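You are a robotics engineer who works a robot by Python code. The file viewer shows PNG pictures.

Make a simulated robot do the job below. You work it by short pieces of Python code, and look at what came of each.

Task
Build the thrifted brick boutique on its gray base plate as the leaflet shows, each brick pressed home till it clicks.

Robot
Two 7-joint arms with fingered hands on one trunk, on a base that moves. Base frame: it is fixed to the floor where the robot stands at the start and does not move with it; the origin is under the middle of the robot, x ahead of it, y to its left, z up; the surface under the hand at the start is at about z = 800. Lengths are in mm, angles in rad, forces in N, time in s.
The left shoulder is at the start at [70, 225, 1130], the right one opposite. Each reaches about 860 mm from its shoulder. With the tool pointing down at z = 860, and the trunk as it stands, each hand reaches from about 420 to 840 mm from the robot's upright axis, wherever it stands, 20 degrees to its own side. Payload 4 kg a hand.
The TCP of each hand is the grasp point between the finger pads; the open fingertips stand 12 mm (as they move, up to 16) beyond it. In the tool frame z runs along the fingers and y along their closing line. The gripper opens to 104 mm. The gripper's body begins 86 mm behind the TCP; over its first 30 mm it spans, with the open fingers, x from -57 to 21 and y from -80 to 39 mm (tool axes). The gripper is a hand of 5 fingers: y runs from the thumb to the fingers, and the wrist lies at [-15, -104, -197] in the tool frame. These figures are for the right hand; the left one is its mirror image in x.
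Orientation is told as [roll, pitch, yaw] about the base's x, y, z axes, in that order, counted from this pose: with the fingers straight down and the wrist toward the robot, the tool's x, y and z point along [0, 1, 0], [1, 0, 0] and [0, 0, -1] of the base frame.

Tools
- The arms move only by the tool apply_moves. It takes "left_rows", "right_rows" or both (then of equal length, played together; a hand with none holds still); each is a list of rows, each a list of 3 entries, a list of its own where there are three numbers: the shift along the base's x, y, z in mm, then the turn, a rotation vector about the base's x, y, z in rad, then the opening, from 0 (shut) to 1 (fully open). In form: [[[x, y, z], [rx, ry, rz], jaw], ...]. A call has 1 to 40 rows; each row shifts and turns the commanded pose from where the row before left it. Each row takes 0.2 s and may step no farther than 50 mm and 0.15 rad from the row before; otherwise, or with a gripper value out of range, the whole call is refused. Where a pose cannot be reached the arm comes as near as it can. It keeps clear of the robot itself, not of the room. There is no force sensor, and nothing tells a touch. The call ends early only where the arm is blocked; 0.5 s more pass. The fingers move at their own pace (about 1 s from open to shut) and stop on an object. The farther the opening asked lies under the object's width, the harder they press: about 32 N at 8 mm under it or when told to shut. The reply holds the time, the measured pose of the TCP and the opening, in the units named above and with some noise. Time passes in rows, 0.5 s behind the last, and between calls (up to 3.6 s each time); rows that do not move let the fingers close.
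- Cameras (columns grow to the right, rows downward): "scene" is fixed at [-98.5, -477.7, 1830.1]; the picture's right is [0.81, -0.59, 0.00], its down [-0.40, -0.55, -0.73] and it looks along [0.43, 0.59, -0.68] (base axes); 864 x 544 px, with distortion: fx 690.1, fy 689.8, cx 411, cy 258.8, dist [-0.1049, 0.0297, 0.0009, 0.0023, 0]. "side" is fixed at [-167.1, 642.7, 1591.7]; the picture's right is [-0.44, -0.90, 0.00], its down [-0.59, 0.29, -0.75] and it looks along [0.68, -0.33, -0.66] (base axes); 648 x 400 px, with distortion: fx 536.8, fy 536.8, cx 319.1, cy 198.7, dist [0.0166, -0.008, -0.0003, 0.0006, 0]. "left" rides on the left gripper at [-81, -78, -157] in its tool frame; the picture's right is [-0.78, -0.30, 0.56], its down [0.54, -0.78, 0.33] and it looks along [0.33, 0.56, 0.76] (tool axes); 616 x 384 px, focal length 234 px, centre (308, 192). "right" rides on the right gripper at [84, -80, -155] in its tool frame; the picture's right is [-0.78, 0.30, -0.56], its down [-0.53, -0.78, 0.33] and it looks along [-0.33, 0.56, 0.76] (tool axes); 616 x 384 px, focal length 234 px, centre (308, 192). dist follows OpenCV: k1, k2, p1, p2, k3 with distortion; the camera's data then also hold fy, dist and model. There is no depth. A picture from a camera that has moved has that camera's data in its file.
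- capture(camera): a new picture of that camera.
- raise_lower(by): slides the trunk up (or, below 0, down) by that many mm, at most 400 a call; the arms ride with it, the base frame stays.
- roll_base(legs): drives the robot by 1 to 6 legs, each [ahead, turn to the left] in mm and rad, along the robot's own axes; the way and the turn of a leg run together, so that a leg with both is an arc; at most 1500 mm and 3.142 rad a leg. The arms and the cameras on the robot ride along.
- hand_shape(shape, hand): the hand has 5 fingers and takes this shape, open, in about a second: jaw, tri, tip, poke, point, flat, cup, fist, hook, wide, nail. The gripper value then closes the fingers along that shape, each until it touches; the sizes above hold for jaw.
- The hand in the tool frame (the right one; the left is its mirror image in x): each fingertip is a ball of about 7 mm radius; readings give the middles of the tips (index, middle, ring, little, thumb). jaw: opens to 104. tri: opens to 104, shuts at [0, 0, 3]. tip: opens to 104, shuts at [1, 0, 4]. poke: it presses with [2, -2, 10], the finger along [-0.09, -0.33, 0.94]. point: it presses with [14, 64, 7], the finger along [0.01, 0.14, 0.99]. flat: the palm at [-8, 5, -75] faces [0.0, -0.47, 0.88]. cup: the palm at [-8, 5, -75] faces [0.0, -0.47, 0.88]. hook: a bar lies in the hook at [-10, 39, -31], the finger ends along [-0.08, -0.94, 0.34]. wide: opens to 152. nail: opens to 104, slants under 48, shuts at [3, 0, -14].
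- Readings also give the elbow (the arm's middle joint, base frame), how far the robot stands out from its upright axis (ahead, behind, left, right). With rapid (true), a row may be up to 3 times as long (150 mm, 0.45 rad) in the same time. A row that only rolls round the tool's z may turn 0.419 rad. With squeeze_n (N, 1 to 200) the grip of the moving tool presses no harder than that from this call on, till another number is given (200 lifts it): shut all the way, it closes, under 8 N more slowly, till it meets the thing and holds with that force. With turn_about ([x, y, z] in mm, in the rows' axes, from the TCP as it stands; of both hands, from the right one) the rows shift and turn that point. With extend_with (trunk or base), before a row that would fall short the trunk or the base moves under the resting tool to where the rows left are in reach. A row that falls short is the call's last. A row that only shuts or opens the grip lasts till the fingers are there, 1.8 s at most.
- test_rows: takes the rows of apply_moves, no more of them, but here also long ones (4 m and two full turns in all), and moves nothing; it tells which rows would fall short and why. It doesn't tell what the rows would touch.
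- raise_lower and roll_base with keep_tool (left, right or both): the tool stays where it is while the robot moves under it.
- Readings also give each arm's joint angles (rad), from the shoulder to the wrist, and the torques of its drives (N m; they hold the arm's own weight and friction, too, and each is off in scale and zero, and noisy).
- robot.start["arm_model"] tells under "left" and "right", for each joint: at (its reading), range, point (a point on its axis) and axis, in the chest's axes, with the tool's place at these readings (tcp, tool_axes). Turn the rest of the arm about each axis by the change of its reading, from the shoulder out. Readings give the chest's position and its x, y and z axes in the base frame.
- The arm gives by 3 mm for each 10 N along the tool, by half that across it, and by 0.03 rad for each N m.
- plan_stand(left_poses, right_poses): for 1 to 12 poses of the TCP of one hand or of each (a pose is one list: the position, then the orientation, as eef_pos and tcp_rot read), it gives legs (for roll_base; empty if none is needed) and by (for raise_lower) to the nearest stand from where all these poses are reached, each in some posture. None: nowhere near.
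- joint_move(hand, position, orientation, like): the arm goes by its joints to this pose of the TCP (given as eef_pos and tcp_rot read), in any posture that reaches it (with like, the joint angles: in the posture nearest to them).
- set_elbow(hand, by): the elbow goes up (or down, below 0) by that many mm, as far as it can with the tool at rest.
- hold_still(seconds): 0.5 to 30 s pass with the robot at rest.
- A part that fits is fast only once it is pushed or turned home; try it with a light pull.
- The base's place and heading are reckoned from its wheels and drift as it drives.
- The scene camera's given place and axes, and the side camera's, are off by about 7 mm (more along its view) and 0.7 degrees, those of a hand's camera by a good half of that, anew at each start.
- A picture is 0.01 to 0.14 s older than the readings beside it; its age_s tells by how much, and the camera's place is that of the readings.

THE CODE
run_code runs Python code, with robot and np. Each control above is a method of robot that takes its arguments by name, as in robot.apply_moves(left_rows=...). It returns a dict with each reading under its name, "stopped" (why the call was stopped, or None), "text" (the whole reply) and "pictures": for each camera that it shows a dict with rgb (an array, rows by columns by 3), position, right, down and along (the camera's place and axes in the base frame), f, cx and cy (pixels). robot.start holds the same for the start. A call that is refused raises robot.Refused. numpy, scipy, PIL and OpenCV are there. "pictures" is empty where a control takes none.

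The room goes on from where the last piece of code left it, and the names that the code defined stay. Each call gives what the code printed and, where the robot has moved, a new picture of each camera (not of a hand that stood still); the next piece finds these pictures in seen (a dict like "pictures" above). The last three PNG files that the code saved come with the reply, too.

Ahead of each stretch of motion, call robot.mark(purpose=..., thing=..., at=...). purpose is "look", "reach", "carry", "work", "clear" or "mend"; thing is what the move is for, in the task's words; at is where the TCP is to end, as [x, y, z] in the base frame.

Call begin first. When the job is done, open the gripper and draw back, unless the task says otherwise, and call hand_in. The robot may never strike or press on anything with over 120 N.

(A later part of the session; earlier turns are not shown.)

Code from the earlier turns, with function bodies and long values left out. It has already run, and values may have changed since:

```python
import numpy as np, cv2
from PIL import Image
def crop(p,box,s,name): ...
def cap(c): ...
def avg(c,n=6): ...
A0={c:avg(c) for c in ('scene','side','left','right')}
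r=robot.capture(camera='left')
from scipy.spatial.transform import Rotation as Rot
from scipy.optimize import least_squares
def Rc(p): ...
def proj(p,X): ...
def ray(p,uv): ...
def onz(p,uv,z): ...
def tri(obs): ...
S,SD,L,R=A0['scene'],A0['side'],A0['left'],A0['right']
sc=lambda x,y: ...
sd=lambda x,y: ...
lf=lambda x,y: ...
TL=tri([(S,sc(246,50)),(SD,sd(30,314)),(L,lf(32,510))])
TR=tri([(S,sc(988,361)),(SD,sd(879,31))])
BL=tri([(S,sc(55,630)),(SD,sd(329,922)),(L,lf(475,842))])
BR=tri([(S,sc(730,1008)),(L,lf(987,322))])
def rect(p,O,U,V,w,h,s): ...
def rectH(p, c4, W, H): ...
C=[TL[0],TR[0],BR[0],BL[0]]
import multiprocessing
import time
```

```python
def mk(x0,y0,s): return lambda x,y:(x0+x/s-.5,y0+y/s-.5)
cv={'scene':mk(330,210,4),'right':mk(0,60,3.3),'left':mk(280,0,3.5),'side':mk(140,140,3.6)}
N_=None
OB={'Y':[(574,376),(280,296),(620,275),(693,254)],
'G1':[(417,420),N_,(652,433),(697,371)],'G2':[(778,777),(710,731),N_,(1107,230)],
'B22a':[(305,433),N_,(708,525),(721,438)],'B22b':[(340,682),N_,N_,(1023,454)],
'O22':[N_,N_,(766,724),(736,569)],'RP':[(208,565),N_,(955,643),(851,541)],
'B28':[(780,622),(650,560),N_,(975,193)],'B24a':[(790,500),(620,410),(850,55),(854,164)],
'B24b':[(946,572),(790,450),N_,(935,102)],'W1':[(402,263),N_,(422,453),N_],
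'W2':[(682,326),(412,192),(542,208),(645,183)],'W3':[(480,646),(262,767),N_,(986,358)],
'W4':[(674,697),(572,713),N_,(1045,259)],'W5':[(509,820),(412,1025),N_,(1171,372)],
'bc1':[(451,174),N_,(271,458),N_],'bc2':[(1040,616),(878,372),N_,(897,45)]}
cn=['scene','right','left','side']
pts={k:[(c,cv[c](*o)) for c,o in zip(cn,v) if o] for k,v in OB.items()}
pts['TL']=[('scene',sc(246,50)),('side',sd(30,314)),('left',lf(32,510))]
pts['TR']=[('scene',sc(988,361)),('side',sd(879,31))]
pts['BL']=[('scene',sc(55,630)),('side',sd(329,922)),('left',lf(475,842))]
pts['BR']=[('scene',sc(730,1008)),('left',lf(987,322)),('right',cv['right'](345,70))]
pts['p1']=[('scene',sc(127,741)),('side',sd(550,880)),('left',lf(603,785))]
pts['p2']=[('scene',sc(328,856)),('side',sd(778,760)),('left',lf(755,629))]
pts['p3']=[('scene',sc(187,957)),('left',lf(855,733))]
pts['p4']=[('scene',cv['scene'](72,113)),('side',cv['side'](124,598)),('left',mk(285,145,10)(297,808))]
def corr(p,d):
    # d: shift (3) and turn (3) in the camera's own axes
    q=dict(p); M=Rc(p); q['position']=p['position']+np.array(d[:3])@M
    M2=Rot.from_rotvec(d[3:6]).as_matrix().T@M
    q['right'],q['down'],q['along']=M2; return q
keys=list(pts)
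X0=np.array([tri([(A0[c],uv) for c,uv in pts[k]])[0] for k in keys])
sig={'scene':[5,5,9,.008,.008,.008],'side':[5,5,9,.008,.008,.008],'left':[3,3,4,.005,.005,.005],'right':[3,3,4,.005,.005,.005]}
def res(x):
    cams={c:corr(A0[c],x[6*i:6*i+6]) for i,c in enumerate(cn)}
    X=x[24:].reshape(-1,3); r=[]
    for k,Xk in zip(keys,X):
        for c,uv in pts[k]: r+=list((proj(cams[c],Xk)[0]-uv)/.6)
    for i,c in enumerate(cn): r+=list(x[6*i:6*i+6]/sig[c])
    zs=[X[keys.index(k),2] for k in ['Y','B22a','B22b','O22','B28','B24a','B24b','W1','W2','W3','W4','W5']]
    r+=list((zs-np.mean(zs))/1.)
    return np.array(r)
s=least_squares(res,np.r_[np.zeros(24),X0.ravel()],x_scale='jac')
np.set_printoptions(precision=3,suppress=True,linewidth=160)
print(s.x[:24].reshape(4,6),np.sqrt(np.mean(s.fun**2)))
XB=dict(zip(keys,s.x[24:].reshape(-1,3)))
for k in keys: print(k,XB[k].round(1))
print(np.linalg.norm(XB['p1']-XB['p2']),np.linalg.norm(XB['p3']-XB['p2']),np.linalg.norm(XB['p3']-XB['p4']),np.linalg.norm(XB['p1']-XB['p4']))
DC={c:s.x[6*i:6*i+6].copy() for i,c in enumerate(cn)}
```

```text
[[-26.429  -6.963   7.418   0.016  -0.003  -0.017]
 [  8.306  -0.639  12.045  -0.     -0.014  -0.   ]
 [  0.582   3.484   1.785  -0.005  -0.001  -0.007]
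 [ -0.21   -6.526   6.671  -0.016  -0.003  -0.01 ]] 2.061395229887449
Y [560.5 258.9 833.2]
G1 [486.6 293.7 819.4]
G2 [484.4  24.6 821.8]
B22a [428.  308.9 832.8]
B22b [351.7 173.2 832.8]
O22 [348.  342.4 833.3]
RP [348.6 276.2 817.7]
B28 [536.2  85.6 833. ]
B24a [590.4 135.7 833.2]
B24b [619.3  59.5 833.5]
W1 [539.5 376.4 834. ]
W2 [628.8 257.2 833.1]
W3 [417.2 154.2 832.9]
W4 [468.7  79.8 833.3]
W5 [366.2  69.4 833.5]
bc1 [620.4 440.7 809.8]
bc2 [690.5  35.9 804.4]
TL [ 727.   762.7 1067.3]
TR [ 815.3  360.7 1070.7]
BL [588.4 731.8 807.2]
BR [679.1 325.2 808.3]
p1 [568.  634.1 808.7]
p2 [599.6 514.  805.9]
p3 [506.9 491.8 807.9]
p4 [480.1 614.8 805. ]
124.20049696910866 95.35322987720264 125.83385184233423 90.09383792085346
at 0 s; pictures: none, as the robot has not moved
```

```python
cams={c:corr(A0[c],s.x[6*i:6*i+6]) for i,c in enumerate(cn)}
for k in keys: print(k,[(c,(proj(cams[c],XB[k])[0]-uv).round(1)) for c,uv in pts[k]])
```

```text
Y [('scene', array([0.6, 1.4])), ('right', array([-0.5, -0.9])), ('left', array([0.4, 0.5])), ('side', array([ 0.2, -0.9]))]
G1 [('scene', array([-0.1,  0.1])), ('left', array([-0.1, -0. ])), ('side', array([ 0., -0.]))]
G2 [('scene', array([-0.9,  0.3])), ('right', array([ 0.6, -0. ])), ('side', array([-0.5, -0.3]))]
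B22a [('scene', array([-0.2, -0.1])), ('left', array([-0.1,  0.1])), ('side', array([ 0.3, -0.4]))]
B22b [('scene', array([-0.4,  0. ])), ('side', array([ 0. , -0.5]))]
O22 [('left', array([-0.1, -0.1])), ('side', array([0.1, 0.2]))]
RP [('scene', array([-0.1, -0.2])), ('left', array([ 0. , -0.4])), ('side', array([0. , 0.5]))]
B28 [('scene', array([-2.1,  0.3])), ('right', array([1.5, 0. ])), ('side', array([-0.8, -0.4]))]
B24a [('scene', array([-1.1,  1.6])), ('right', array([ 0.1, -0.8])), ('left', array([-0. , -0.3])), ('side', array([-0.2, -0.8]))]
B24b [('scene', array([-1.5,  1.6])), ('right', array([ 0.8, -1.4])), ('side', array([ 0.1, -0.5]))]
W1 [('scene', array([0.5, 0.6])), ('left', array([-0.3,  0.4]))]
W2 [('scene', array([-0.2,  0.8])), ('right', array([-0.2, -0.1])), ('left', array([-0.2,  0.1])), ('side', array([ 0. , -0.9]))]
W3 [('scene', array([-0.3, -0.5])), ('right', array([0.3, 0.4])), ('side', array([-0.4, -0.1]))]
W4 [('scene', array([-1.1,  0.2])), ('right', array([ 0.6, -0.3])), ('side', array([ 0. , -0.2]))]
W5 [('scene', array([-0.9,  0.5])), ('right', array([ 0.3, -0.1])), ('side', array([-0.3, -0.5]))]
bc1 [('scene', array([-0.2,  0.3])), ('left', array([-0.3, -0.3]))]
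bc2 [('scene', array([ 7.2, -8.4])), ('right', array([-3.8,  5.4])), ('side', array([1.9, 5.5]))]
TL [('scene', array([0.7, 0.2])), ('side', array([0.1, 0.5])), ('left', array([-0.7,  0. ]))]
TR [('scene', array([-0.5,  1.6])), ('side', array([-0.7, -1.5]))]
BL [('scene', array([-0.2, -0.5])), ('side', array([-0.2, -0.1])), ('left', array([0.9, 0.1]))]
BR [('scene', array([0.2, 1.5])), ('left', array([ 0.3, -0.1])), ('right', array([-0.2, -1. ]))]
p1 [('scene', array([ 0.1, -0.1])), ('side', array([-0. , -0.1])), ('left', array([0.1, 0.2]))]
p2 [('scene', array([ 0.2, -0.1])), ('side', array([ 0.1, -0.2])), ('left', array([0. , 0.4]))]
p3 [('scene', array([ 0.2, -0.2])), ('left', array([0.1, 0.2]))]
p4 [('scene', array([ 0.2, -1. ])), ('side', array([0.3, 0.9])), ('left', array([ 0.2, -0.5]))]
at 0 s; pictures: none, as the robot has not moved
```

```python
pts['bc2']=pts['bc2'][1:]
s=least_squares(res,np.r_[np.zeros(24),X0.ravel()],x_scale='jac',loss='soft_l1')
print(s.x[:24].reshape(4,6),np.sqrt(np.mean(s.fun**2)))
XB=dict(zip(keys,s.x[24:].reshape(-1,3)))
for k in keys: print(k,XB[k].round(1))
print(np.linalg.norm(XB['p1']-XB['p2']),np.linalg.norm(XB['p3']-XB['p2']),np.linalg.norm(XB['p3']-XB['p4']),np.linalg.norm(XB['p1']-XB['p4']))
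DC={c:s.x[6*i:6*i+6].copy() for i,c in enumerate(cn)}
cams={c:corr(A0[c],DC[c]) for c in cn}
zt=XB['Y'][2]
# top view: picture up = +x, right = -y
im=rect(cams['scene'],np.array([720,680,zt]),np.array([0,-1.,0]),np.array([-1.,0,0]),740,460,2)
for x in range(300,720,50): cv2.line(im,(0,(720-x)*2),(15,(720-x)*2),(0,0,0));cv2.putText(im,str(x),(18,(720-x)*2+4),0,.45,(0,0,0))
for y in range(-50,680,50): cv2.line(im,((680-y)*2,0),((680-y)*2,15),(0,0,0));cv2.putText(im,str(y),((680-y)*2-12,28),0,.45,(0,0,0))
Image.fromarray(im).save('a.png')
```

```text
[[-15.549  -4.744   4.645   0.017  -0.008   0.004]
 [  9.055   0.582   4.469   0.002   0.002  -0.002]
 [ -0.617   1.165   0.598  -0.002   0.001   0.   ]
 [  0.32    1.18    1.776  -0.006  -0.001  -0.003]] 0.6099099597531299
Y [561.2 256.3 834.1]
G1 [487.2 291.5 820.5]
G2 [483.3  20.2 822.1]
B22a [428.7 307.2 833.7]
B22b [350.9 171.9 833.7]
O22 [348.8 341.3 833.9]
RP [348.5 275.5 819.4]
B28 [536.1  81.1 833.5]
B24a [590.9 131.9 833.5]
B24b [619.4  54.5 833.9]
W1 [541.1 374.  834.6]
W2 [629.8 254.  834. ]
W3 [416.2 151.6 833.8]
W4 [467.7  76.1 833.8]
W5 [364.2  66.2 834.2]
bc1 [622.6 437.9 810.1]
bc2 [703.8  30.1 816. ]
TL [ 738.4  762.7 1066.9]
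TR [ 822.8  354.  1069.3]
BL [593.3 730.8 808.6]
BR [680.6 322.2 809. ]
p1 [571.9 632.7 810.3]
p2 [602.6 511.7 807.2]
p3 [508.7 489.9 810.3]
p4 [482.9 613.8 807.1]
124.81107814471318 96.40977349408848 126.61253554005776 90.98405739294274
at 0 s; pictures: a.png
```

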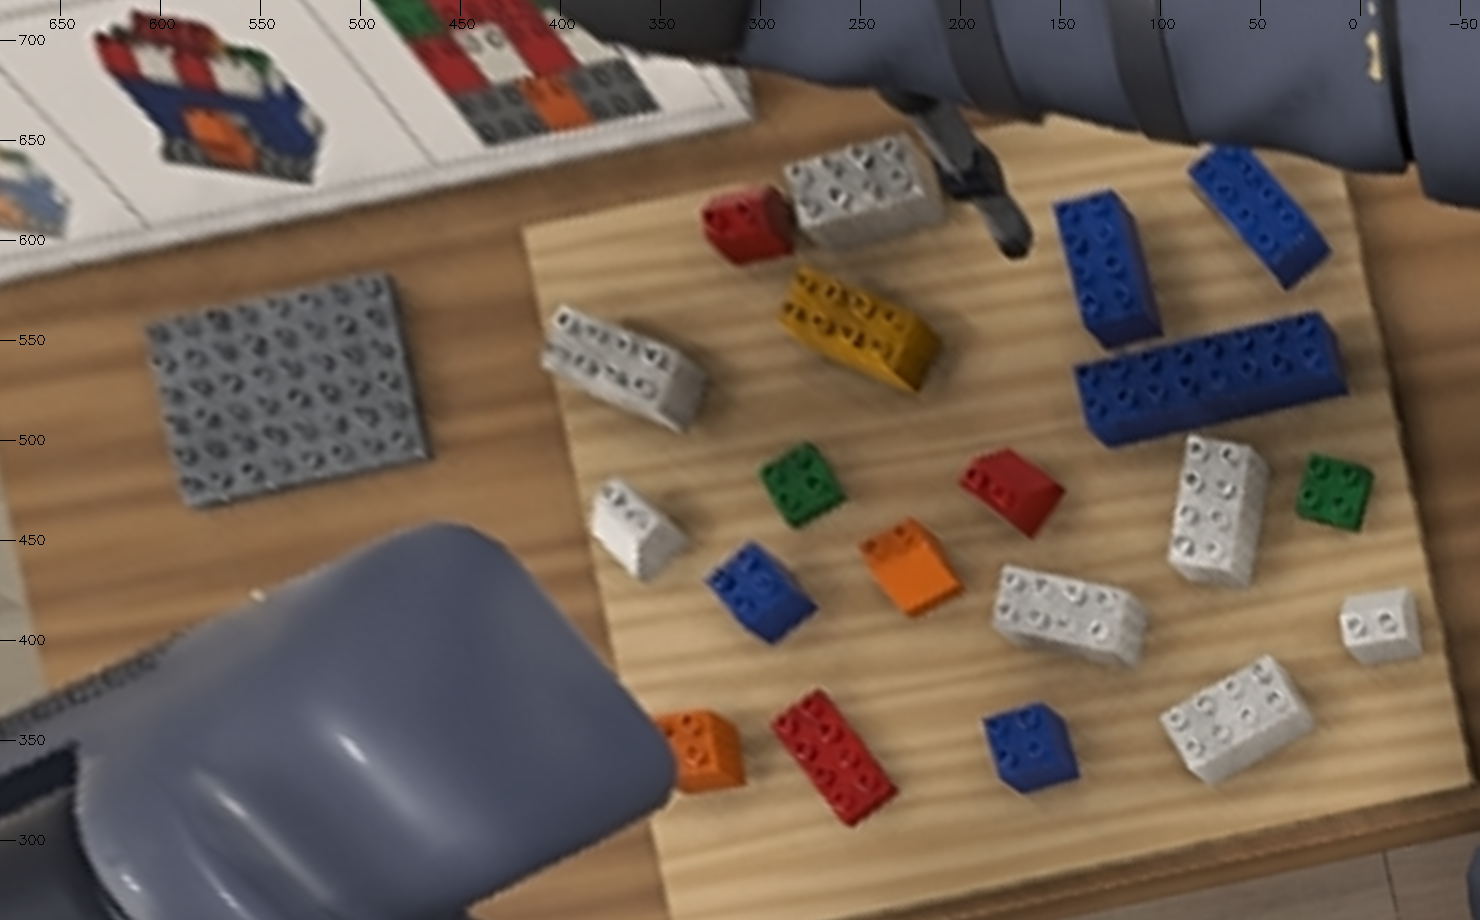

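```python
for i in range(4):
    r=robot.capture(camera='left'); p=r['pictures']['left']; print(list(r.keys()),p['position'],p['right'],p['along'],p['age_s'],p['rgb'][100,100])
lib=r'''
from scipy.ndimage import map_coordinates, gaussian_filter
DIM=dict(P=16.,H=19.2,HP=6.4,HB=6.4,gap=.2,rs=4.7,ri=3.,hs=3.6,lip=3.4,top=16.)
def Rz(a): return Rot.from_rotvec([0,0,a]).as_matrix()
def body(kind,D=None):
    D=D or DIM
    t,nu,nv=kind; a=nu*D['P']/2-D['gap']/2; b=nv*D['P']/2-D['gap']/2
    h={'b':D['H'],'s':D['H'],'p':D['HP'],'B':D['HB']}[t]
    prof=[(-b,0),(b,0),(b,h),(-b,h)] if t!='s' else [(-b,0),(b,0),(b,h),(b-D['top'],h),(-b,D['lip'])]
    n=len(prof)
    V=np.array([(-a,y,z) for y,z in prof]+[(a,y,z) for y,z in prof],float)
    F=[]
    for i in range(n):
        (y0,z0),(y1,z1)=prof[i],prof[(i+1)%n]; nn=np.array([0,z1-z0,-(y1-y0)],float); nn/=np.linalg.norm(nn)
        F.append((nn,nn@V[i]))
    F+=[(np.array([-1.,0,0]),a),(np.array([1.,0,0]),a)]
    E=[]
    for i in range(n):
        j=(i+1)%n
        E+=[(i,j,i,n),(n+i,n+j,i,n+1),(i,n+i,(i-1)%n,i)]
    st=[((i-(nu-1)/2)*D['P'],(j-(nv-1)/2)*D['P']) for i in range(nu) for j in range(nv) if t!='s' or j==nv-1]
    return V,F,E,np.array(st),h
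def hits(o,C,X,eps=.25,studs=True):
    # is the segment from C to X cut by the object o ?
    V,F,E,st,h=body(o['kind']); c=(C-o['p'])@o['R']; x=(X-o['p'])@o['R']; d=x-c
    t0=np.zeros(len(x)); t1=np.ones(len(x))
    for nn,k in F:
        den=d@nn; num=(k-eps)-c@nn
        with np.errstate(divide='ignore',invalid='ignore'): t=num/den
        t0=np.where(den<0,np.maximum(t0,t),t0); t1=np.where(den>0,np.minimum(t1,t),t1)
    out=t0<t1
    if studs:
        with np.errstate(divide='ignore',invalid='ignore'):
            ta=(h+DIM['hs']-eps-c[2])/d[:,2]; tb=(h-c[2])/d[:,2]
        lo=np.clip(np.minimum(ta,tb),0,1); hi=np.clip(np.maximum(ta,tb),0,1)
        for s_ in st:
            e=c[:2]-s_; tt=np.clip(-(d[:,:2]@e)/(d[:,:2]**2).sum(1),lo,hi)
            out|=(np.linalg.norm(e+d[:,:2]*tt[:,None],axis=1)<DIM['rs']-eps)&(hi>lo)
    return out
def pts_of(kind,spec,D=None):
    D=D or DIM
    V,F,E,st,h=body(kind,D); spec=np.asarray(spec); ty=spec[:,0].astype(int); i=spec[:,1].astype(int); t=spec[:,2]
    X=np.zeros((len(spec),3)); T=X.copy(); EE=np.array(E)
    m=ty==0
    a=V[EE[i[m],0]]; b=V[EE[i[m],1]]; X[m]=a+(b-a)*t[m,None]; T[m]=(b-a)/np.linalg.norm(b-a,axis=1,keepdims=True)
    m=ty>0; r=np.where(ty[m]==2,D['ri'],D['rs']); z=np.where(ty[m]==3,h,h+D['hs'])
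    X[m]=np.c_[st[i[m]]+r[:,None]*np.c_[np.cos(t[m]),np.sin(t[m])],z]; T[m]=np.c_[-np.sin(t[m]),np.cos(t[m]),0*z]
    return X,T
def samples(o,cam,others=(),step=2.,studs=(),bottom=True,mask=None,margin=0.):
    V,F,E,st,h=body(o['kind']); c=(cam['position']-o['p'])@o['R']
    ff=[(c@nn-k)/np.linalg.norm(c) for nn,k in F]; spec=[]
    uvV=proj(cam,V@o['R'].T+o['p'])
    for e,(i,j,f1,f2) in enumerate(E):
        if max(ff[f1],ff[f2])<=0: continue
        if not bottom and V[i,2]==0 and V[j,2]==0: continue
        l=np.linalg.norm(uvV[i]-uvV[j]); n=int((l-3)/step)
        if n<1 or l>900: continue
        for t in (1.5+(np.arange(n)+.5)*(l-3)/n)/l: spec.append((0,e,t))
    for ty in studs:
        for i in range(len(st)):
            for t in np.arange(12)*np.pi/6: spec.append((ty,i,t))
    spec=np.array(spec,float).reshape(-1,3)
    if not len(spec): return spec
    X,T=pts_of(o['kind'],spec); W=X@o['R'].T+o['p']; bad=hits(o,cam['position'],W)
    for q in others:
        if q is not o and np.linalg.norm(q['p']-o['p'])<160: bad|=hits(q,cam['position'],W,eps=.25-margin)
    uv=proj(cam,W); H_,W_=cam['rgb'].shape[:2]
    bad|=(uv[:,0]<3)|(uv[:,1]<3)|(uv[:,0]>W_-4)|(uv[:,1]>H_-4)|((W-cam['position'])@cam['along']<20)
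    if mask is not None:
        k=np.clip(uv.round().astype(int),0,[W_-1,H_-1]); bad|=mask[k[:,1],k[:,0]]
    return spec[~bad]
def uvn(o,cam,spec,D=None):
    X,T=pts_of(o['kind'],spec,D); W=X@o['R'].T+o['p']; uv=proj(cam,W); t=proj(cam,W+.2*T@o['R'].T)-uv
    t/=np.linalg.norm(t,axis=1,keepdims=True)+1e-12
    return uv,np.c_[-t[:,1],t[:,0]]
def prep(p):
    if '_f' not in p:
        from scipy.ndimage import spline_filter
        f=p['rgb'].astype(float); p['_f']=[spline_filter(gaussian_filter(f[...,c],.5)) for c in range(3)]
    return p['_f']
def measure(p,uv,n,rng=3.,along=1.,thr=3.):
    f=prep(p); s=np.arange(-rng-.5,rng+.51,.25); t=np.c_[n[:,1],-n[:,0]]
    Q=uv[:,None,None,:]+s[None,:,None,None]*n[:,None,None,:]+np.array([-along,0,along])[None,None,:,None]*t[:,None,None,:]
    I=np.stack([map_coordinates(f[c],[Q[...,1],Q[...,0]],order=3,prefilter=False,mode='nearest').mean(2) for c in range(3)],-1)
    g=np.linalg.norm(I[:,2:]-I[:,:-2],axis=2)*2; s=s[1:-1]
    pk=np.zeros_like(g,bool); pk[:,1:-1]=(g[:,1:-1]>=g[:,2:])&(g[:,1:-1]>g[:,:-2])
    sc=np.where(pk,g*np.exp(-.5*(s/(.6*rng))**2),0); k=np.clip(sc.argmax(1),1,len(s)-2); i=np.arange(len(k))
    a,b,c=g[i,k-1],g[i,k],g[i,k+1]; off=s[k]+.25*np.clip(.5*(a-c)/(a-2*b+c-1e-9),-1,1)
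    w=np.where(sc.max(1)>0,np.clip((b-thr)/15,0,1),0)
    return uv+off[:,None]*n,w
def draw(cam,objs,box,s,name=None,studs=(1,),extra=None,col=(255,0,255)):
    x0,y0,x1,y1=[int(v) for v in box]
    im=np.array(Image.fromarray(cam['rgb']).crop((x0,y0,x1,y1)).resize((int((x1-x0)*s),int((y1-y0)*s)),Image.BICUBIC))
    for o in objs:
        sp=samples(o,cam,objs,step=1.5,studs=studs)
        if len(sp):
            for u,v in uvn(o,cam,sp)[0]: cv2.circle(im,(int((u+.5-x0)*s*8-4),int((v+.5-y0)*s*8-4)),8,col,-1,cv2.LINE_AA,3)
    if extra is not None:
        for u,v in proj(cam,extra): cv2.drawMarker(im,(int((u+.5-x0)*s),int((v+.5-y0)*s)),(0,255,255),cv2.MARKER_CROSS,12,1)
    if name: Image.fromarray(im).save(name)
    return im
def mkobj(kind,x,y,z,deg): return dict(kind=kind,p=np.array([x,y,z],float),R=Rz(np.radians(deg)))
def yawof(o): return np.degrees(np.arctan2(o['R'][1,0],o['R'][0,0]))
'''
open('lib1.py','w').write(lib); exec(lib)
zb=814.6
K24=('b',4,2);K22=('b',2,2);KS=('s',2,2)
def tv(px,py): return (720-py/2,680-px/2)
def ang(a,b): 
    a=np.array(tv(*a));b=np.array(tv(*b)); return np.degrees(np.arctan2(*(b-a)[::-1]))
O={}
for k,kind,a in [('Y',K24,ang((802,268),(918,322))),('W1',K24,ang((565,305),(678,362))),('W2',K24,ang((783,163),(905,135))),('W3',K24,ang((1003,565),(1128,590))),('W4',K24,ang((1188,435),(1168,562))),('W5',K24,ang((1160,715),(1268,655))),('B24a',K24,ang((1055,203),(1078,325))),('B24b',K24,ang((1188,172),(1270,268))),('B28',('b',8,2),ang((1073,367),(1320,312))),('B22a',K22,ang((705,580),(750,540))),('B22b',K22,ang((982,718),(1040,702))),('O22',K22,ang((655,716),(710,710))),('G1',('p',2,2),ang((758,475),(808,442))),('G2',('p',2,2),ang((1310,452),(1368,465))),('RP',('p',4,2),ang((770,725),(845,820)))]:
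    O[k]=mkobj(kind,XB[k][0],XB[k][1],zb,a)
# slopes from their two studs (left one first, seen from the low side)
def slope(c,a,b):
    A=onz(cams[c],cv[c](*a),zb+22.8)[0];B=onz(cams[c],cv[c](*b),zb+22.8)[0]; u=(B-A)/np.linalg.norm(B-A); v=np.array([-u[1],u[0],0]); m=(A+B)/2-8*v
    return mkobj(KS,m[0],m[1],zb,np.degrees(np.arctan2(u[1],u[0])))
O['OS']=slope('right',(22,566),(97,566)); O['RS1']=slope('right',(310,586),(292,546)); O['RS2']=slope('right',(247,134),(198,113))
O['WS1']=slope('left',(495,543),(535,547)); O['WS2']=slope('right',(703,946),(664,942))
pc=np.mean([XB[k] for k in ('p1','p2','p3','p4')],0); d=XB['p2']-XB['p1']+XB['p3']-XB['p4']
O['base']=mkobj(('B',8,6),pc[0],pc[1],802,np.degrees(np.arctan2(d[1],d[0])))
for k,o in O.items(): print(k,o['p'],round(yawof(o),1))
draw(cams['scene'],O.values(),(330,210,610,470),4,'a.png',studs=())
draw(cams['right'],O.values(),(0,60,300,384),3.3,'b.png')
draw(cams['left'],O.values(),(280,0,616,260),3.5,'c.png');
```

```text
['stopped', 'text', 'taken', 'pictures'] [ 268.3  421.4 1212.5] [-0.297 -0.776 -0.557] [ 0.556  0.334 -0.761] 0.042 [107 102 101]
['stopped', 'text', 'taken', 'pictures'] [ 268.3  421.4 1212.5] [-0.297 -0.776 -0.557] [ 0.556  0.334 -0.761] 0.042 [112 107 105]
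['stopped', 'text', 'taken', 'pictures'] [ 268.3  421.4 1212.5] [-0.297 -0.776 -0.557] [ 0.556  0.334 -0.761] 0.042 [108 104 102]
['stopped', 'text', 'taken', 'pictures'] [ 268.3  421.4 1212.5] [-0.297 -0.776 -0.557] [ 0.556  0.334 -0.761] 0.042 [112 108 107]
Y [561.202 256.3   814.6  ] -115.0
W1 [541.144 373.964 814.6  ] -116.8
W2 [629.79  254.024 814.6  ] -77.1
W3 [416.227 151.587 814.6  ] -101.3
W4 [467.665  76.136 814.6  ] 171.1
W5 [364.228  66.249 814.6  ] -60.9
B24a [590.895 131.88  814.6  ] -169.3
B24b [619.393  54.536 814.6  ] -139.5
B28 [536.053  81.131 814.6  ] -77.4
B22a [428.744 307.214 814.6  ] -48.4
B22b [350.858 171.878 814.6  ] -74.6
O22 [348.751 341.284 814.6  ] -83.8
G1 [487.199 291.518 814.6  ] -56.6
G2 [483.266  20.203 814.6  ] -102.6
RP [348.516 275.466 814.6  ] -141.7
OS [441.052 230.497 814.6  ] -61.0
RS1 [482.444 179.302 814.6  ] 54.2
RS2 [618.035 315.502 814.6  ] 101.8
WS1 [461.014 374.016 814.6  ] -137.2
WS2 [416.259  -5.457 814.6  ] 100.5
base [541.53  562.052 802.   ] -77.0
at 0 s; pictures: a.png, b.png, c.png
```

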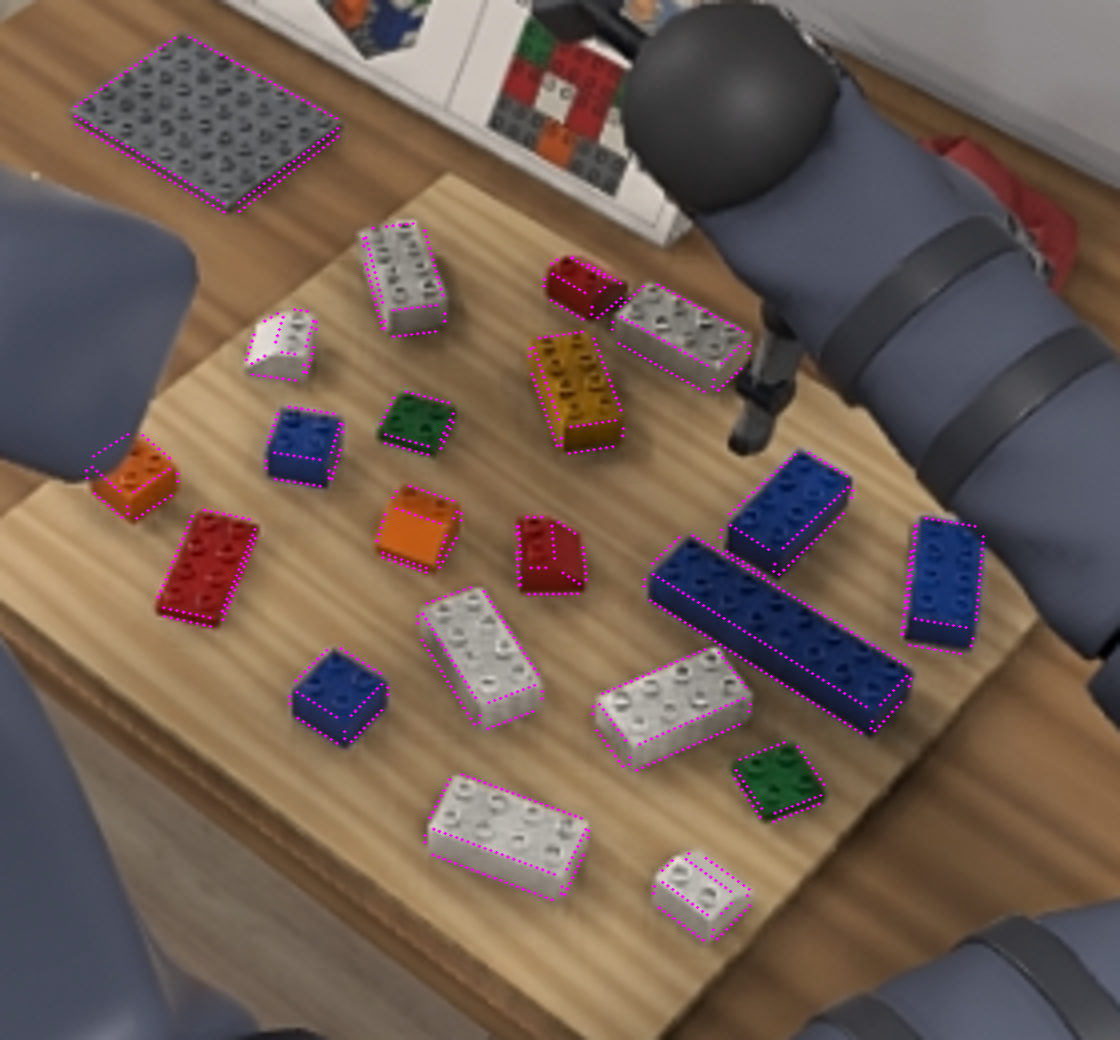

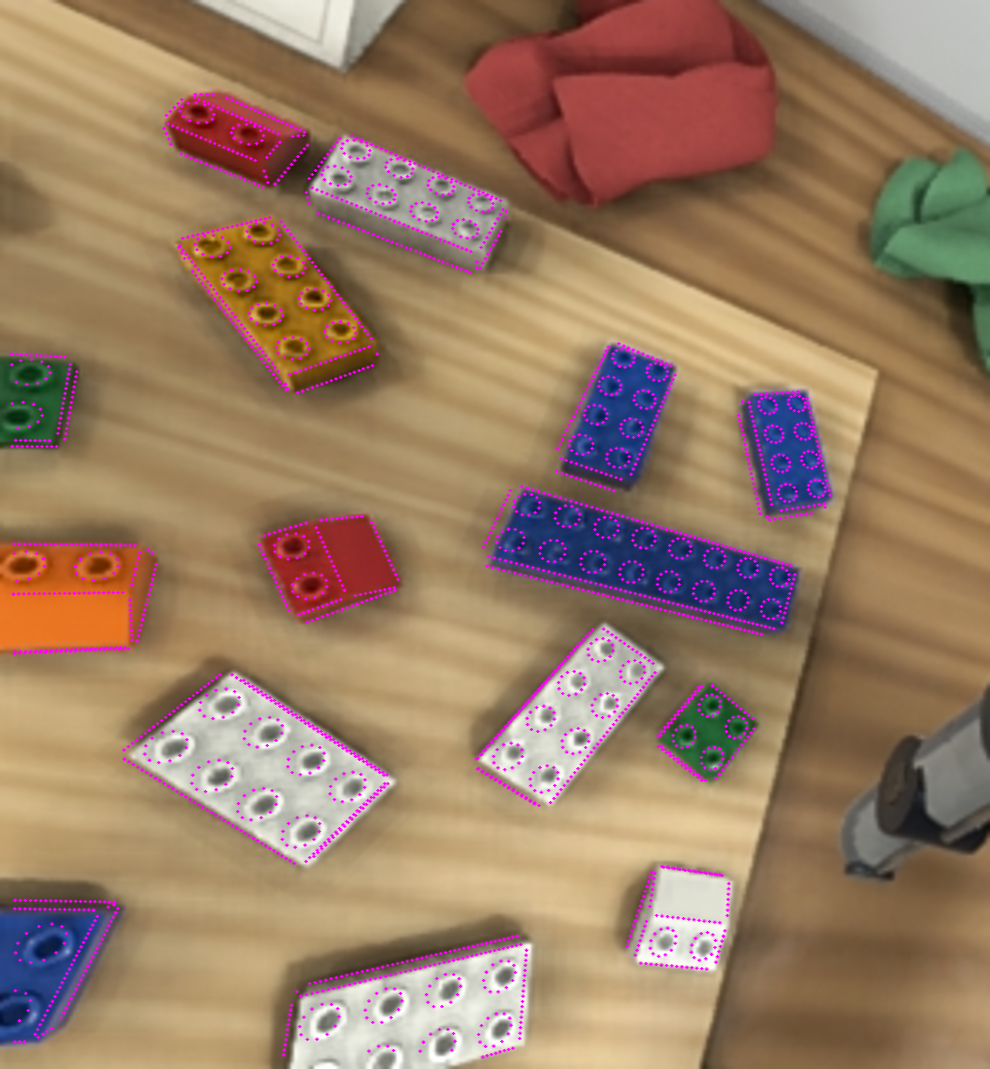

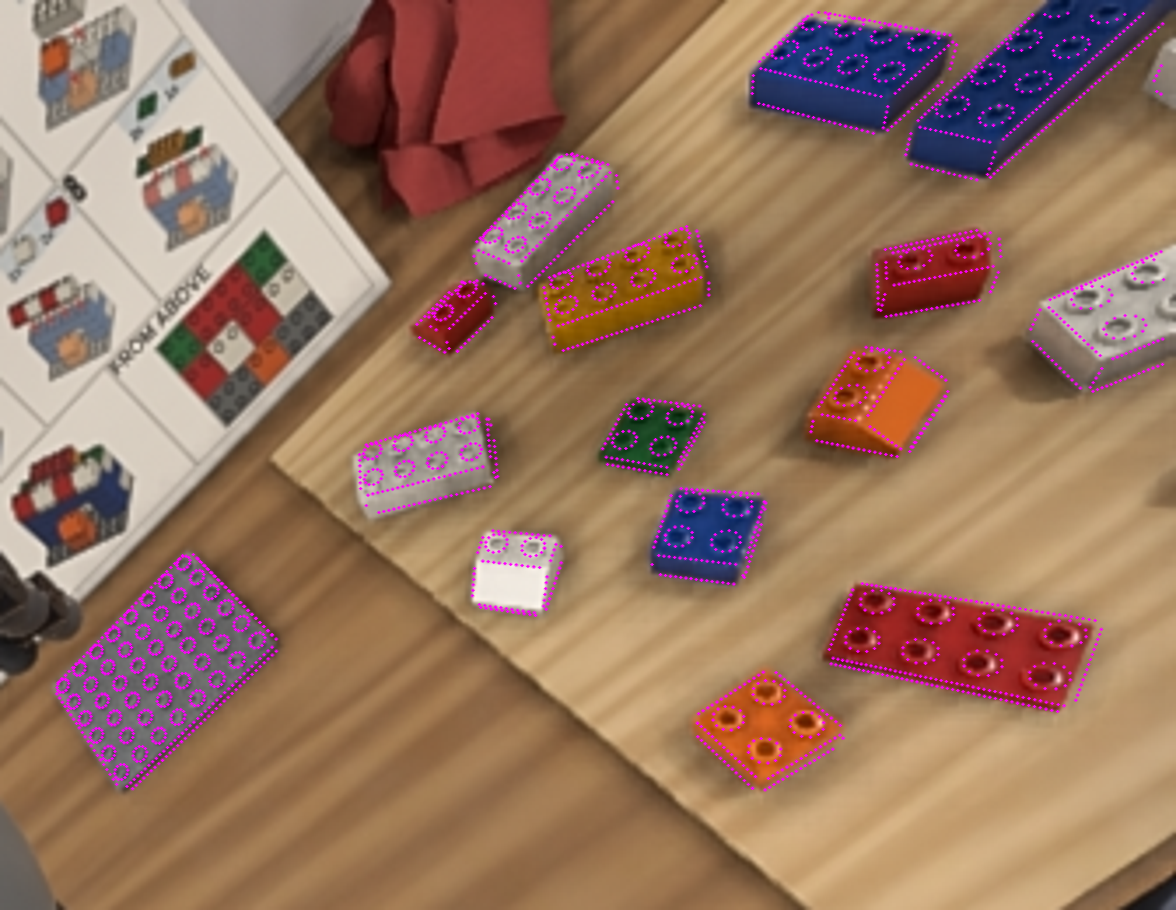

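```python
lib2=r'''
def polymask(shape,polys):
    m=np.zeros(shape[:2],np.uint8)
    for q in polys: cv2.fillPoly(m,[np.int32(q)],1)
    return m>0
class Fit:
    # x: dict name->vector ; prior: name->(mean,sigma); items: dict(view=..., cam=f(x), obj=f(x), deps=[names], others=f(x))
    def __init__(s,x,prior): s.x={k:np.array(v,float) for k,v in x.items()}; s.prior=prior; s.items=[]; s.dk=[]
    def D(s,x):
        D=dict(DIM)
        if 'dim' in x: D.update(zip(s.dk,x['dim']))
        return D
    def run(s,rngs=(3,2,1.5,1.5),sig=.3,inner=3,verbose=True):
        names=list(s.x); ofs=np.cumsum([0]+[len(s.x[k]) for k in names]); ix={k:slice(ofs[i],ofs[i+1]) for i,k in enumerate(names)}
        for rng in rngs:
            DIM.update(s.D(s.x))
            for it in s.items:
                cam=it['cam'](s.x); o=it['obj'](s.x); oth=[q for q in it['others'](s.x) if np.linalg.norm(q['p']-o['p'])>1e-6] if it.get('others') else []
                sp=samples(o,cam,oth,studs=it.get('studs',()) if rng<=2 else (),mask=it.get('mask'),bottom=it.get('bottom',True),margin=it.get('margin',0.),step=it.get('step',2.))
                it['sp']=sp
                if len(sp):
                    uv,n=uvn(o,cam,sp); it['n']=n; it['m']=np.zeros_like(uv); it['w']=np.zeros(len(uv))
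                    for sel,rr,al in ((sp[:,0]==0,rng,1.),(sp[:,0]>0,min(rng,1.),.4)):
                        if sel.any(): it['m'][sel],it['w'][sel]=measure(it['view'],uv[sel],n[sel],rr,al)
                    it['w']=it['w']*it.get('weight',1.)
                    zz=pts_of(o['kind'],sp)[0][:,2]; it['w']=it['w']*np.where(zz<.01,it.get('wb',.6),1)
            def rs(it,x):
                o=it['obj'](x); X,_=pts_of(o['kind'],it['sp'],s.D(x))
                return ((proj(it['cam'](x),X@o['R'].T+o['p'])-it['m'])*it['n']).sum(1)
            for _ in range(inner):
                H=np.zeros((ofs[-1],)*2); g=np.zeros(ofs[-1]); allr=[]
                for it in s.items:
                    if not len(it['sp']): continue
                    r=rs(it,s.x); J=[];id_=[]
                    for k in it['deps']+(['dim'] if 'dim' in s.x else []):
                        if k not in s.x: continue
                        for j in range(len(s.x[k])):
                            x=dict(s.x); x[k]=x[k].copy(); x[k][j]+=1e-4; J.append((rs(it,x)-r)/1e-4); id_.append(ix[k].start+j)
                    J=np.array(J).T; w=it['w']/(1+(r/(rng/4.))**2)/sig**2/3
                    if len(id_): H[np.ix_(id_,id_)]+=J.T@(J*w[:,None]); g[id_]+=J.T@(r*w)
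                    it['r']=r; allr.append(r[it['w']>.3])
                for k,(m,sg) in s.prior.items():
                    if k not in s.x: continue
                    i=np.arange(ofs[-1])[ix[k]]; H[i,i]+=1/np.array(sg,float)**2; g[i]+=(s.x[k]-m)/np.array(sg,float)**2
                H+=np.eye(len(H))*1e-6; d=-np.linalg.solve(H,g)
                for k in names: s.x[k]=s.x[k]+d[ix[k]]
        DIM.update(s.D(s.x))
        C=np.sqrt(np.diag(np.linalg.inv(H))); s.sd={k:C[ix[k]] for k in names}
        a=np.concatenate(allr); s.mad=np.median(np.abs(a))
        if verbose: print('n',len(a),'mad',round(s.mad,3))
        return s
'''
open('lib2.py','w').write(lib2); exec(lib2)
M0={'scene':polymask((544,864),[[(330,250),(382,268),(380,300),(358,333),(330,333)],[(485,200),(500,258),(513,300),(510,326),(528,326),(540,310),(570,338),(610,380),(660,370),(540,200)]]),
'side':polymask((400,648),[[(205,140),(288,140),(300,260),(318,400),(235,400)]]),'left':None,'right':None}
x={'c_'+c:DC[c] for c in cn}; x.update({k:[o['p'][0],o['p'][1],np.radians(yawof(o))] for k,o in O.items()}); x['z']=[zb,802]
dk=['P','H','HP','HB','gap','lip','top','hs','rs','ri']; x['dim']=[DIM[k] for k in dk]
pr={'c_'+c:(np.zeros(6),sig[c]) for c in cn}; pr['dim']=(np.array(x['dim']),[.5,1,1,2,.3,2,1,1,.5,.5])
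F=Fit(x,pr); F.dk=dk
def ob(k): return lambda x:dict(kind=O[k]['kind'],p=np.array([x[k][0],x[k][1],x['z'][1 if k=='base' else 0]]),R=Rz(x[k][2]))
for c in cn:
    prep(A0[c])
    for k in O:
        F.items.append(dict(view=A0[c],cam=(lambda x,c=c:corr(A0[c],x['c_'+c])),obj=ob(k),deps=['c_'+c,k,'z'],mask=M0[c],studs=(2,) if c in('left','right') and k!='base' else ()))
t=time.time();F.run();print(time.time()-t)
for k in F.x: print(k,F.x[k],F.sd[k])
print(DIM)
```

```text
n 5966 mad 0.163
7.3187415599823
c_scene [-6.327 -6.036  2.278  0.016 -0.015  0.006] [2.985 2.48  6.22  0.001 0.002 0.002]
c_right [ 4.418  0.502  5.089  0.001  0.008 -0.003] [2.113 1.984 2.634 0.002 0.002 0.002]
c_left [-2.013  2.334  1.202 -0.002  0.006  0.001] [2.022 2.084 2.489 0.002 0.001 0.002]
c_side [ 3.659  3.338  6.319 -0.006 -0.004 -0.002] [2.706 2.287 4.444 0.001 0.002 0.002]
Y [561.555 257.731  -1.968] [2.757 2.117 0.004]
W1 [541.479 377.099  -1.943] [2.722 2.22  0.007]
W2 [630.124 254.024  -1.29 ] [3.045 2.194 0.005]
W3 [416.581 150.997  -1.774] [2.287 2.089 0.003]
W4 [469.257  76.004   2.97 ] [2.442 2.299 0.004]
W5 [364.788  65.866  -1.062] [2.203 2.269 0.004]
B24a [591.663 131.439  -2.889] [2.878 2.276 0.004]
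B24b [621.362  55.017  -2.432] [3.027 2.5   0.007]
B28 [536.621  79.09   -1.344] [2.67  2.345 0.003]
B22a [428.053 307.709  -0.889] [2.331 2.024 0.01 ]
B22b [350.636 171.068  -1.291] [2.166 2.024 0.008]
O22 [348.225 341.206  -1.41 ] [2.185 2.022 0.008]
G1 [486.762 291.877  -1.047] [2.5   2.061 0.008]
G2 [483.44   20.307  -1.832] [2.51  2.492 0.011]
RP [348.077 275.88   -2.497] [2.167 1.961 0.004]
OS [441.486 231.592  -1.086] [2.352 2.017 0.007]
RS1 [482.558 180.269   0.951] [2.469 2.092 0.008]
RS2 [618.319 315.815   1.779] [3.006 2.217 0.011]
WS1 [460.418 374.018  -2.369] [2.449 2.147 0.013]
WS2 [415.887  -5.288   1.723] [2.334 2.54  0.009]
base [538.67  562.301  -1.357] [2.858 2.799 0.004]
z [812.255 803.099] [3.588 3.7  ]
dim [15.917 17.959  5.176  6.412  0.396  5.914 15.607  4.687  4.7    2.578] [0.097 0.15  0.166 0.302 0.055 0.21  0.151 0.087 0.5   0.024]
{'P': np.float64(15.9174871884674), 'H': np.float64(17.959012036190707), 'HP': np.float64(5.175836381382408), 'HB': np.float64(6.412269569003936), 'gap': np.float64(0.39607754962793207), 'rs': np.float64(4.7), 'ri': np.float64(2.577626028540131), 'hs': np.float64(4.687007533612336), 'lip': np.float64(5.914329680156815), 'top': np.float64(15.606727471237784)}
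at 0 s; pictures: none, as the robot has not moved
```

```python
DC={c:F.x['c_'+c].copy() for c in cn}; cams={c:corr(A0[c],DC[c]) for c in cn}
for k in O: O[k]=ob(k)(F.x)
lib3=r'''
AM=robot.start['arm_model']
R0=np.array([[0,1,0],[1,0,0],[0,0,-1.]]).T
def Rtool(rpy): return Rot.from_euler('xyz',rpy).as_matrix()@R0
def rpyof(R): return Rot.from_matrix(R@R0.T).as_euler('xyz')
def rodr(a,t):
    K=np.array([[0,-a[2],a[1]],[a[2],0,-a[0]],[-a[1],a[0],0]]); return np.eye(3)+np.sin(t)*K+(1-np.cos(t))*K@K
def fk(h,q,chest=(0,0.3,1130.5),full=False):
    m=AM[h]; R=np.eye(3); t=np.array(chest,float); P=[];A=[]
    for i in range(7):
        a=np.array(m['axis'][i]); a=a/np.linalg.norm(a); p=np.array(m['point'][i]); P.append(R@p+t); A.append(R@a)
        Ri=rodr(a,q[i]-m['at'][i]); t=t+R@(p-Ri@p); R=R@Ri
    pos=R@np.array(m['tcp'])+t; Rt=R@np.array(m['tool_axes']).T
    return (pos,Rt,np.array(P),np.array(A)) if full else (pos,Rt)
def ik(h,pos,R,q0,chest=(0,0.3,1130.5),it=60,mg=.06):
    rg=np.array(AM[h]['range']); lo,hi=rg[:,0]+mg,rg[:,1]-mg; q=np.clip(np.array(q0,float),lo,hi)
    for _ in range(it):
        p,Rt,P,A=fk(h,q,chest,True); e=np.r_[(pos-p)/300,Rot.from_matrix(R@Rt.T).as_rotvec()]
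        if np.linalg.norm(e)<1e-3: return q,True
        J=np.r_[np.cross(A,p-P).T/300,A.T]
        for _2 in range(3):
            d=J.T@np.linalg.solve(J@J.T+1e-3*np.eye(6),e); bl=((q<=lo+1e-6)&(d<0))|((q>=hi-1e-6)&(d>0))
            if not bl.any(): break
            J[:,bl]=0
        q=np.clip(q+d*min(1,.4/(np.abs(d).max()+1e-9)),lo,hi)
    return q,False
'''
open('lib3.py','w').write(lib3); exec(lib3)
qL=np.array(robot.start['left_joint angles']); qR=np.array(robot.start['right_joint angles'])
def yawrange(h,pos,q0,chest=(0,0.3,1130.5),y0=0):
    q,ok=ik(h,np.array(pos,float),Rtool([0,0,np.radians(y0)]),q0,chest,it=200)
    if not ok: return None
    out=[]
    for sg in(-1,1):
        qq=q.copy(); y=y0
        while abs(y)<260:
            q2,ok=ik(h,np.array(pos,float),Rtool([0,0,np.radians(y+sg*6)]),qq,chest)
            if not ok: break
            qq=q2;y+=sg*6
        out.append(y)
    return out
for k,o in O.items():
    p=o['p']+[0,0,20]
    print(k,o['p'][:2].round(),round(yawof(o)),'L',yawrange('left',p,qL),yawrange('left',p,qL,(0,0,1230)),yawrange('left',p,qL,(0,0,1330)),'R',yawrange('right',p,qR),yawrange('right',p,qR,(0,0,1230)))
```

```text
Y [562. 258.] -113 L [-192, 126] [-180, 186] [-114, 138] R None None
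W1 [541. 377.] -111 L [-180, 138] [-168, 198] [-96, 150] R None None
W2 [630. 254.] -74 L None [-96, 120] [-72, 96] R None None
W3 [417. 151.] -102 L [-252, 72] [-246, 84] [-240, 108] R [-36, 78] [-42, 84]
W4 [469.  76.] 170 L None [-234, 72] [-216, 96] R [-108, 72] [-90, 72]
W5 [365.  66.] -61 L [-6, 54] [-264, 66] [-264, 90] R [-264, 108] [-264, 96]
B24a [592. 131.] -166 L None [-132, 102] [-102, 102] R [-36, 54] [-24, 54]
B24b [621.  55.] -139 L None [-108, 90] [-84, 66] R [-60, 48] [-48, 48]
B28 [537.  79.] -77 L None [-204, 78] [-138, 120] R [-78, 60] [-66, 60]
B22a [428. 308.] -51 L [-222, 102] [-216, 114] [-210, 162] R None None
B22b [351. 171.] -74 L None [-264, 84] [-264, 108] R [-18, 90] [-24, 108]
O22 [348. 341.] -81 L None [-234, 120] [-240, 150] R None None
G1 [487. 292.] -60 L [-210, 108] [-204, 120] [-192, 204] R None None
G2 [483.  20.] -105 L None [-228, 60] [-192, 96] R [-264, 66] [-264, 72]
RP [348. 276.] -143 L None [-258, 102] [-258, 132] R None None
OS [441. 232.] -62 L [-234, 90] [-228, 96] [-222, 126] R None None
RS1 [483. 180.] 55 L [-228, 90] [-222, 90] [-210, 126] R [-24, 72] [-18, 72]
RS2 [618. 316.] 102 L [-114, 150] [-96, 132] [-72, 108] R None None
WS1 [460. 374.] -136 L [-198, 120] [-192, 228] [-180, 216] R None None
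WS2 [416.  -5.] 99 L None [-252, 54] [-234, 78] R [-264, 78] [-264, 84]
base [539. 562.] -78 L [-72, 156] [-54, 144] [-30, 120] R None None
at 0 s; pictures: none, as the robot has not moved
```

```python
lib4=r'''
from scipy.spatial.transform import Slerp
LOG=[]; ST={'last':robot.start}
CMD={h:dict(p=np.array(robot.start[h+'_eef_pos'],float),R=R0.copy(),j=1.) for h in('left','right')}
def Ry(deg,roll=0,pitch=0): return Rtool(np.radians([roll,pitch,deg]))
def plan(h,wps,v=45.,w=.13,acc=18.,rnd=35.,vend=None,start=None):
    c=start or CMD[h]; P=[c['p']];Rs=[c['R']];J=[c['j']]
    for p,R,j in wps:
        P.append(np.array(p,float) if p is not None else P[-1]); Rs.append(R if R is not None else Rs[-1]); J.append(J[-1] if j is None else j)
    rv=[np.zeros(3)]
    for a,b in zip(Rs[:-1],Rs[1:]): rv.append(rv[-1]+Rot.from_matrix(b@a.T).as_rotvec())
    P=np.array(P); n=len(P)-1
    seg=np.array([max(np.linalg.norm(P[i+1]-P[i]),np.linalg.norm(rv[i+1]-rv[i])*v/w,1e-3) for i in range(n)]); cs=np.r_[0,np.cumsum(seg)]
    sl=Slerp(cs,Rot.from_matrix([R@R0.T for R in Rs]))
    def lin(s): return np.array([np.interp(s,cs,P[:,k]) for k in range(3)])
    def pos(s):
        for i in range(1,n):
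            r=min(rnd,seg[i-1]/2,seg[i]/2)
            if abs(s-cs[i])<r:
                t=(s-cs[i]+r)/(2*r); return (1-t)**2*lin(cs[i]-r)+2*t*(1-t)*P[i]+t*t*lin(cs[i]+r)
        return lin(s)
    L=cs[-1]; N=1
    while True:
        k=np.arange(N); prof=np.minimum(np.minimum(v,acc*(k+.7)),(vend or acc*.5)+acc*(N-1-k)*.8)
        if prof.sum()>=L: break
        N+=1
    ss=np.minimum(np.cumsum(prof)/prof.sum()*L,L)
    poses=[(pos(s),sl(s).as_matrix()@R0,float(np.interp(s,cs,J))) for s in ss]
    return poses
def torows(h,poses,start=None):
    c=start or CMD[h]; p,R=c['p'],c['R']; rows=[]
    for q,Q,j in poses:
        rows.append([[float(a) for a in q-p],[float(a) for a in Rot.from_matrix(Q@R.T).as_rotvec()],float(np.clip(j,0,1))]); p,R=q,Q
    return rows
def meas(r,h='left'): return np.array(r[h+'_eef_pos'],float),Rtool(r[h+'_tcp_rot'])
def report(r,h='left'):
    p,R=meas(r,h); c=CMD[h]; pf,Rf=fk(h,r[h+'_joint angles'],r['chest position'])
    print('t',r['t'],'stop',r['stopped'],'| pos',p,'err',(p-c['p']).round(2),'fk err',(pf-c['p']).round(2),'rot err',Rot.from_matrix(R@c['R'].T).as_rotvec().round(4),'w',r[h+'_gripper_width'],'chest',r['chest position'])
    print('   q',r[h+'_joint angles'],'tips',r[h+'_fingertips'])
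def play(left=None,right=None,quiet=False,**kw):
    n=max(len(left or []),len(right or [])); seqs={}
    for h,ps in(('left',left),('right',right)):
        if ps: seqs[h]=list(ps)+[ps[-1]]*(n-len(ps))
    for i in range(0,n,40):
        a={h+'_rows':torows(h,ps[i:i+40]) for h,ps in seqs.items()}
        r=robot.apply_moves(**a,**kw)
        for h,ps in seqs.items():
            q=ps[i:i+40][-1]; CMD[h]=dict(p=q[0].copy(),R=q[1].copy(),j=q[2])
        ST['last']=r; LOG.append(({h:dict(CMD[h]) for h in CMD},r))
        if r['stopped']: print('STOPPED',r['text']); break
    if not quiet:
        for h in seqs: report(r,h)
    return r
def test(left=None,right=None):
    a={h+'_rows':torows(h,ps[:40]) for h,ps in(('left',left),('right',right)) if ps}
    print(robot.test_rows(**a)['text'])
def view(n=5,c='left'):
    p=avg(c,n); prep(p); p['name']=c; p['read']=ST['last']; p['cmd']=dict(CMD['left']); return p
'''
open('lib4.py','w').write(lib4); exec(lib4)
pl=plan('left',[((535,378,905),Ry(-21.3),.55)])
pr_=plan('right',[((380,-330,1055),Ry(-20),1.)])
print(len(pl),len(pr_)); test(pl); test(None,pr_)
```

```text
9 11
every row is in reach
left fingertips at the last pose, as now bent (base frame): [[587.0, 351.0, 902.0], [594.0, 367.0, 901.0], [601.0, 382.0, 905.0], [603.0, 397.0, 924.0], [480.0, 399.0, 903.0]]
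every row is in reach
right fingertips at the last pose, as now bent (base frame): [[438.0, -346.0, 1052.0], [433.0, -362.0, 1051.0], [427.0, -378.0, 1055.0], [420.0, -391.0, 1074.0], [326.0, -311.0, 1053.0]]
at 0 s; pictures: scene, side
```

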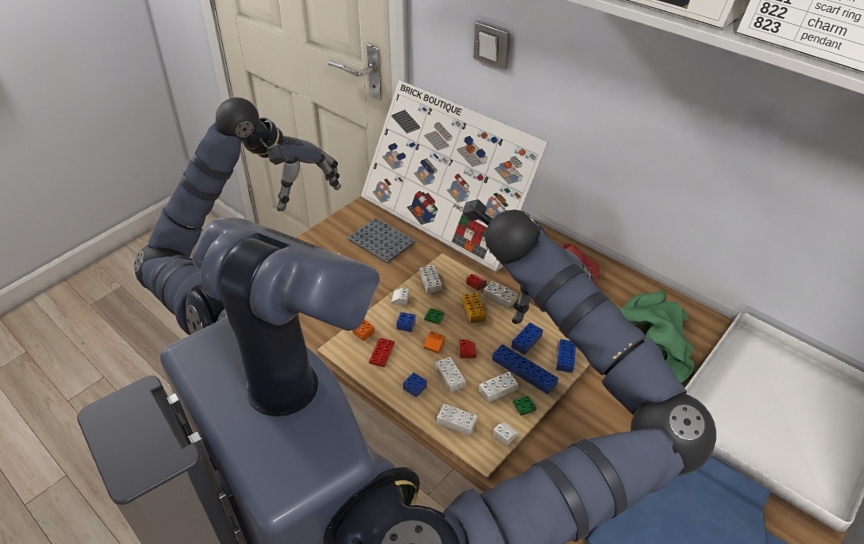

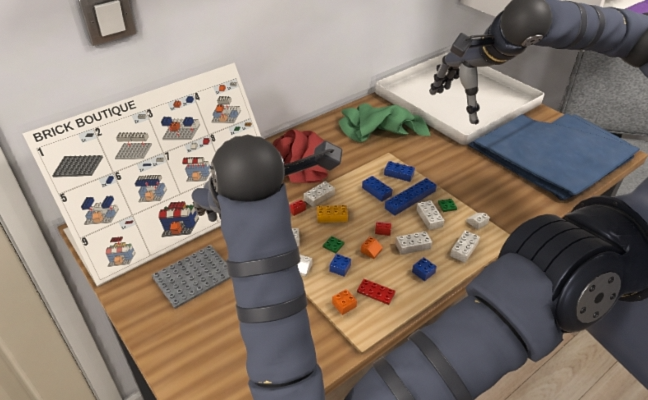

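```python
robot.mark(purpose='reach',thing='white 2x4 brick',at=[541,377,830])
r=robot.hand_shape(shape='tri',hand='left'); print(r['text'])
pl=plan('left',[((538,377,895),Ry(-21.3),.55)])
r=play(pl,pr_); print(r['text'])
V=[]; v=view(); V.append(v)
print(v['position'],Rc(v))
```

```text
t: 0.9
left_eef_pos: [347.8, 501.8, 1055.3]
left_tcp_rot: [-0.001, 0.002, 0.001]
left_gripper_width: 102.1
left_shape: tri
left_fingertips: [[-7.7, 57.3, 3.8], [9.3, 58.4, 4.0], [24.6, -7.8, -48.8], [35.6, -8.9, -55.0], [-0.2, -60.3, 1.8]]
left_joint angles: [-0.243, 1.14, 1.093, 2.073, 1.407, -1.833, 0.117]
left_joint torques: [4.36, 13.63, 5.83, 0.38, -0.12, 0.77, 0.08]
left_elbow: [48.9, 533.1, 1008.3]
right_eef_pos: [507.0, 27.7, 1054.4]
right_tcp_rot: [0.001, 0.0, 0.001]
right_gripper_width: 103.8
right_shape: jaw
right_fingertips: [[6.1, 57.8, 3.6], [-11.1, 58.7, 3.5], [-28.0, 58.6, -0.2], [-42.8, 57.3, -19.0], [0.9, -59.0, 2.1]]
right_joint angles: [1.653, 0.243, -1.278, 1.812, -2.082, 1.813, -1.719]
right_joint torques: [17.98, 0.42, 6.1, -3.72, -0.77, 0.24, 0.2]
right_elbow: [392.3, -284.9, 1162.7]
trunk travel left (down, up): [-625.0, 315.0]
robot x, y, heading: [0.8, -1.5, -0.0]
stands out: [584.0, 270.0, 596.0, 348.0]
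chest position: [-0.1, 0.2, 1130.5]
chest axes: [[1.0, 0.0, -0.0001], [0.0, 1.0, -0.0002], [0.0001, 0.0002, 1.0]]
t 3.6 stop None | pos [537.  375.9 894. ] err [-1.  -1.1 -1. ] fk err [-1.41 -1.05 -1.8 ] rot err [ 0.002 -0.002 -0.002] w 56.2 chest [-0.0, 0.1, 1132.0]
   q [-0.756, 1.99, 0.393, 1.805, 1.735, -0.475, 0.087] tips [[-7.9, 35.1, 3.9], [9.1, 35.6, 3.0], [25.3, -7.0, -55.2], [36.6, -8.2, -62.0], [0.5, -35.8, 2.5]]
t 3.6 stop None | pos [ 380.6 -331.4 1054. ] err [ 0.6 -1.4 -1. ] fk err [ 0.33 -1.23 -1.09] rot err [-0.     0.002 -0.003] w 103.5 chest [-0.0, 0.1, 1132.0]
   q [1.778, 1.489, -1.246, 2.456, -1.775, 1.714, -1.901] tips [[6.1, 57.8, 3.6], [-11.1, 58.7, 3.5], [-28.0, 58.6, -0.2], [-42.8, 57.3, -19.0], [0.9, -59.0, 2.1]]
t: 3.6
left_eef_pos: [537.0, 375.9, 894.0]
left_tcp_rot: [0.002, -0.001, -0.374]
left_gripper_width: 56.2
left_shape: tri
left_fingertips: [[-7.9, 35.1, 3.9], [9.1, 35.6, 3.0], [25.3, -7.0, -55.2], [36.6, -8.2, -62.0], [0.5, -35.8, 2.5]]
left_joint angles: [-0.756, 1.99, 0.393, 1.805, 1.735, -0.475, 0.087]
left_joint torques: [12.38, 8.01, 8.43, -1.69, -0.11, 0.73, 0.16]
left_elbow: [178.3, 521.1, 1224.7]
right_eef_pos: [380.6, -331.4, 1054.0]
right_tcp_rot: [-0.001, 0.002, -0.352]
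right_gripper_width: 103.5
right_shape: jaw
right_fingertips: [[6.1, 57.8, 3.6], [-11.1, 58.7, 3.5], [-28.0, 58.6, -0.2], [-42.8, 57.3, -19.0], [0.9, -59.0, 2.1]]
right_joint angles: [1.778, 1.489, -1.246, 2.456, -1.775, 1.714, -1.901]
right_joint torques: [8.07, -2.65, 4.23, -5.56, -0.79, 0.17, 0.24]
right_elbow: [115.6, -553.1, 1147.4]
left joints allow a turn about the tool's z of: [0.0, 0.0]
right joints allow a turn about the tool's z of: [5.061, -0.873]
trunk travel left (down, up): [-625.0, 315.0]
robot x, y, heading: [0.8, -1.5, -0.0]
stands out: [608.0, 270.0, 599.0, 620.0]
chest position: [-0.0, 0.1, 1132.0]
chest axes: [[1.0, 0.0, 0.0], [0.0, 1.0, 0.0], [0.0, 0.0, 1.0]]
[ 434.3  330.4 1050.7] [[-0.558 -0.612 -0.56 ]
 [-0.527  0.783 -0.331]
 [ 0.641  0.11  -0.76 ]]
at 4 s; pictures: scene, right, left, side
```

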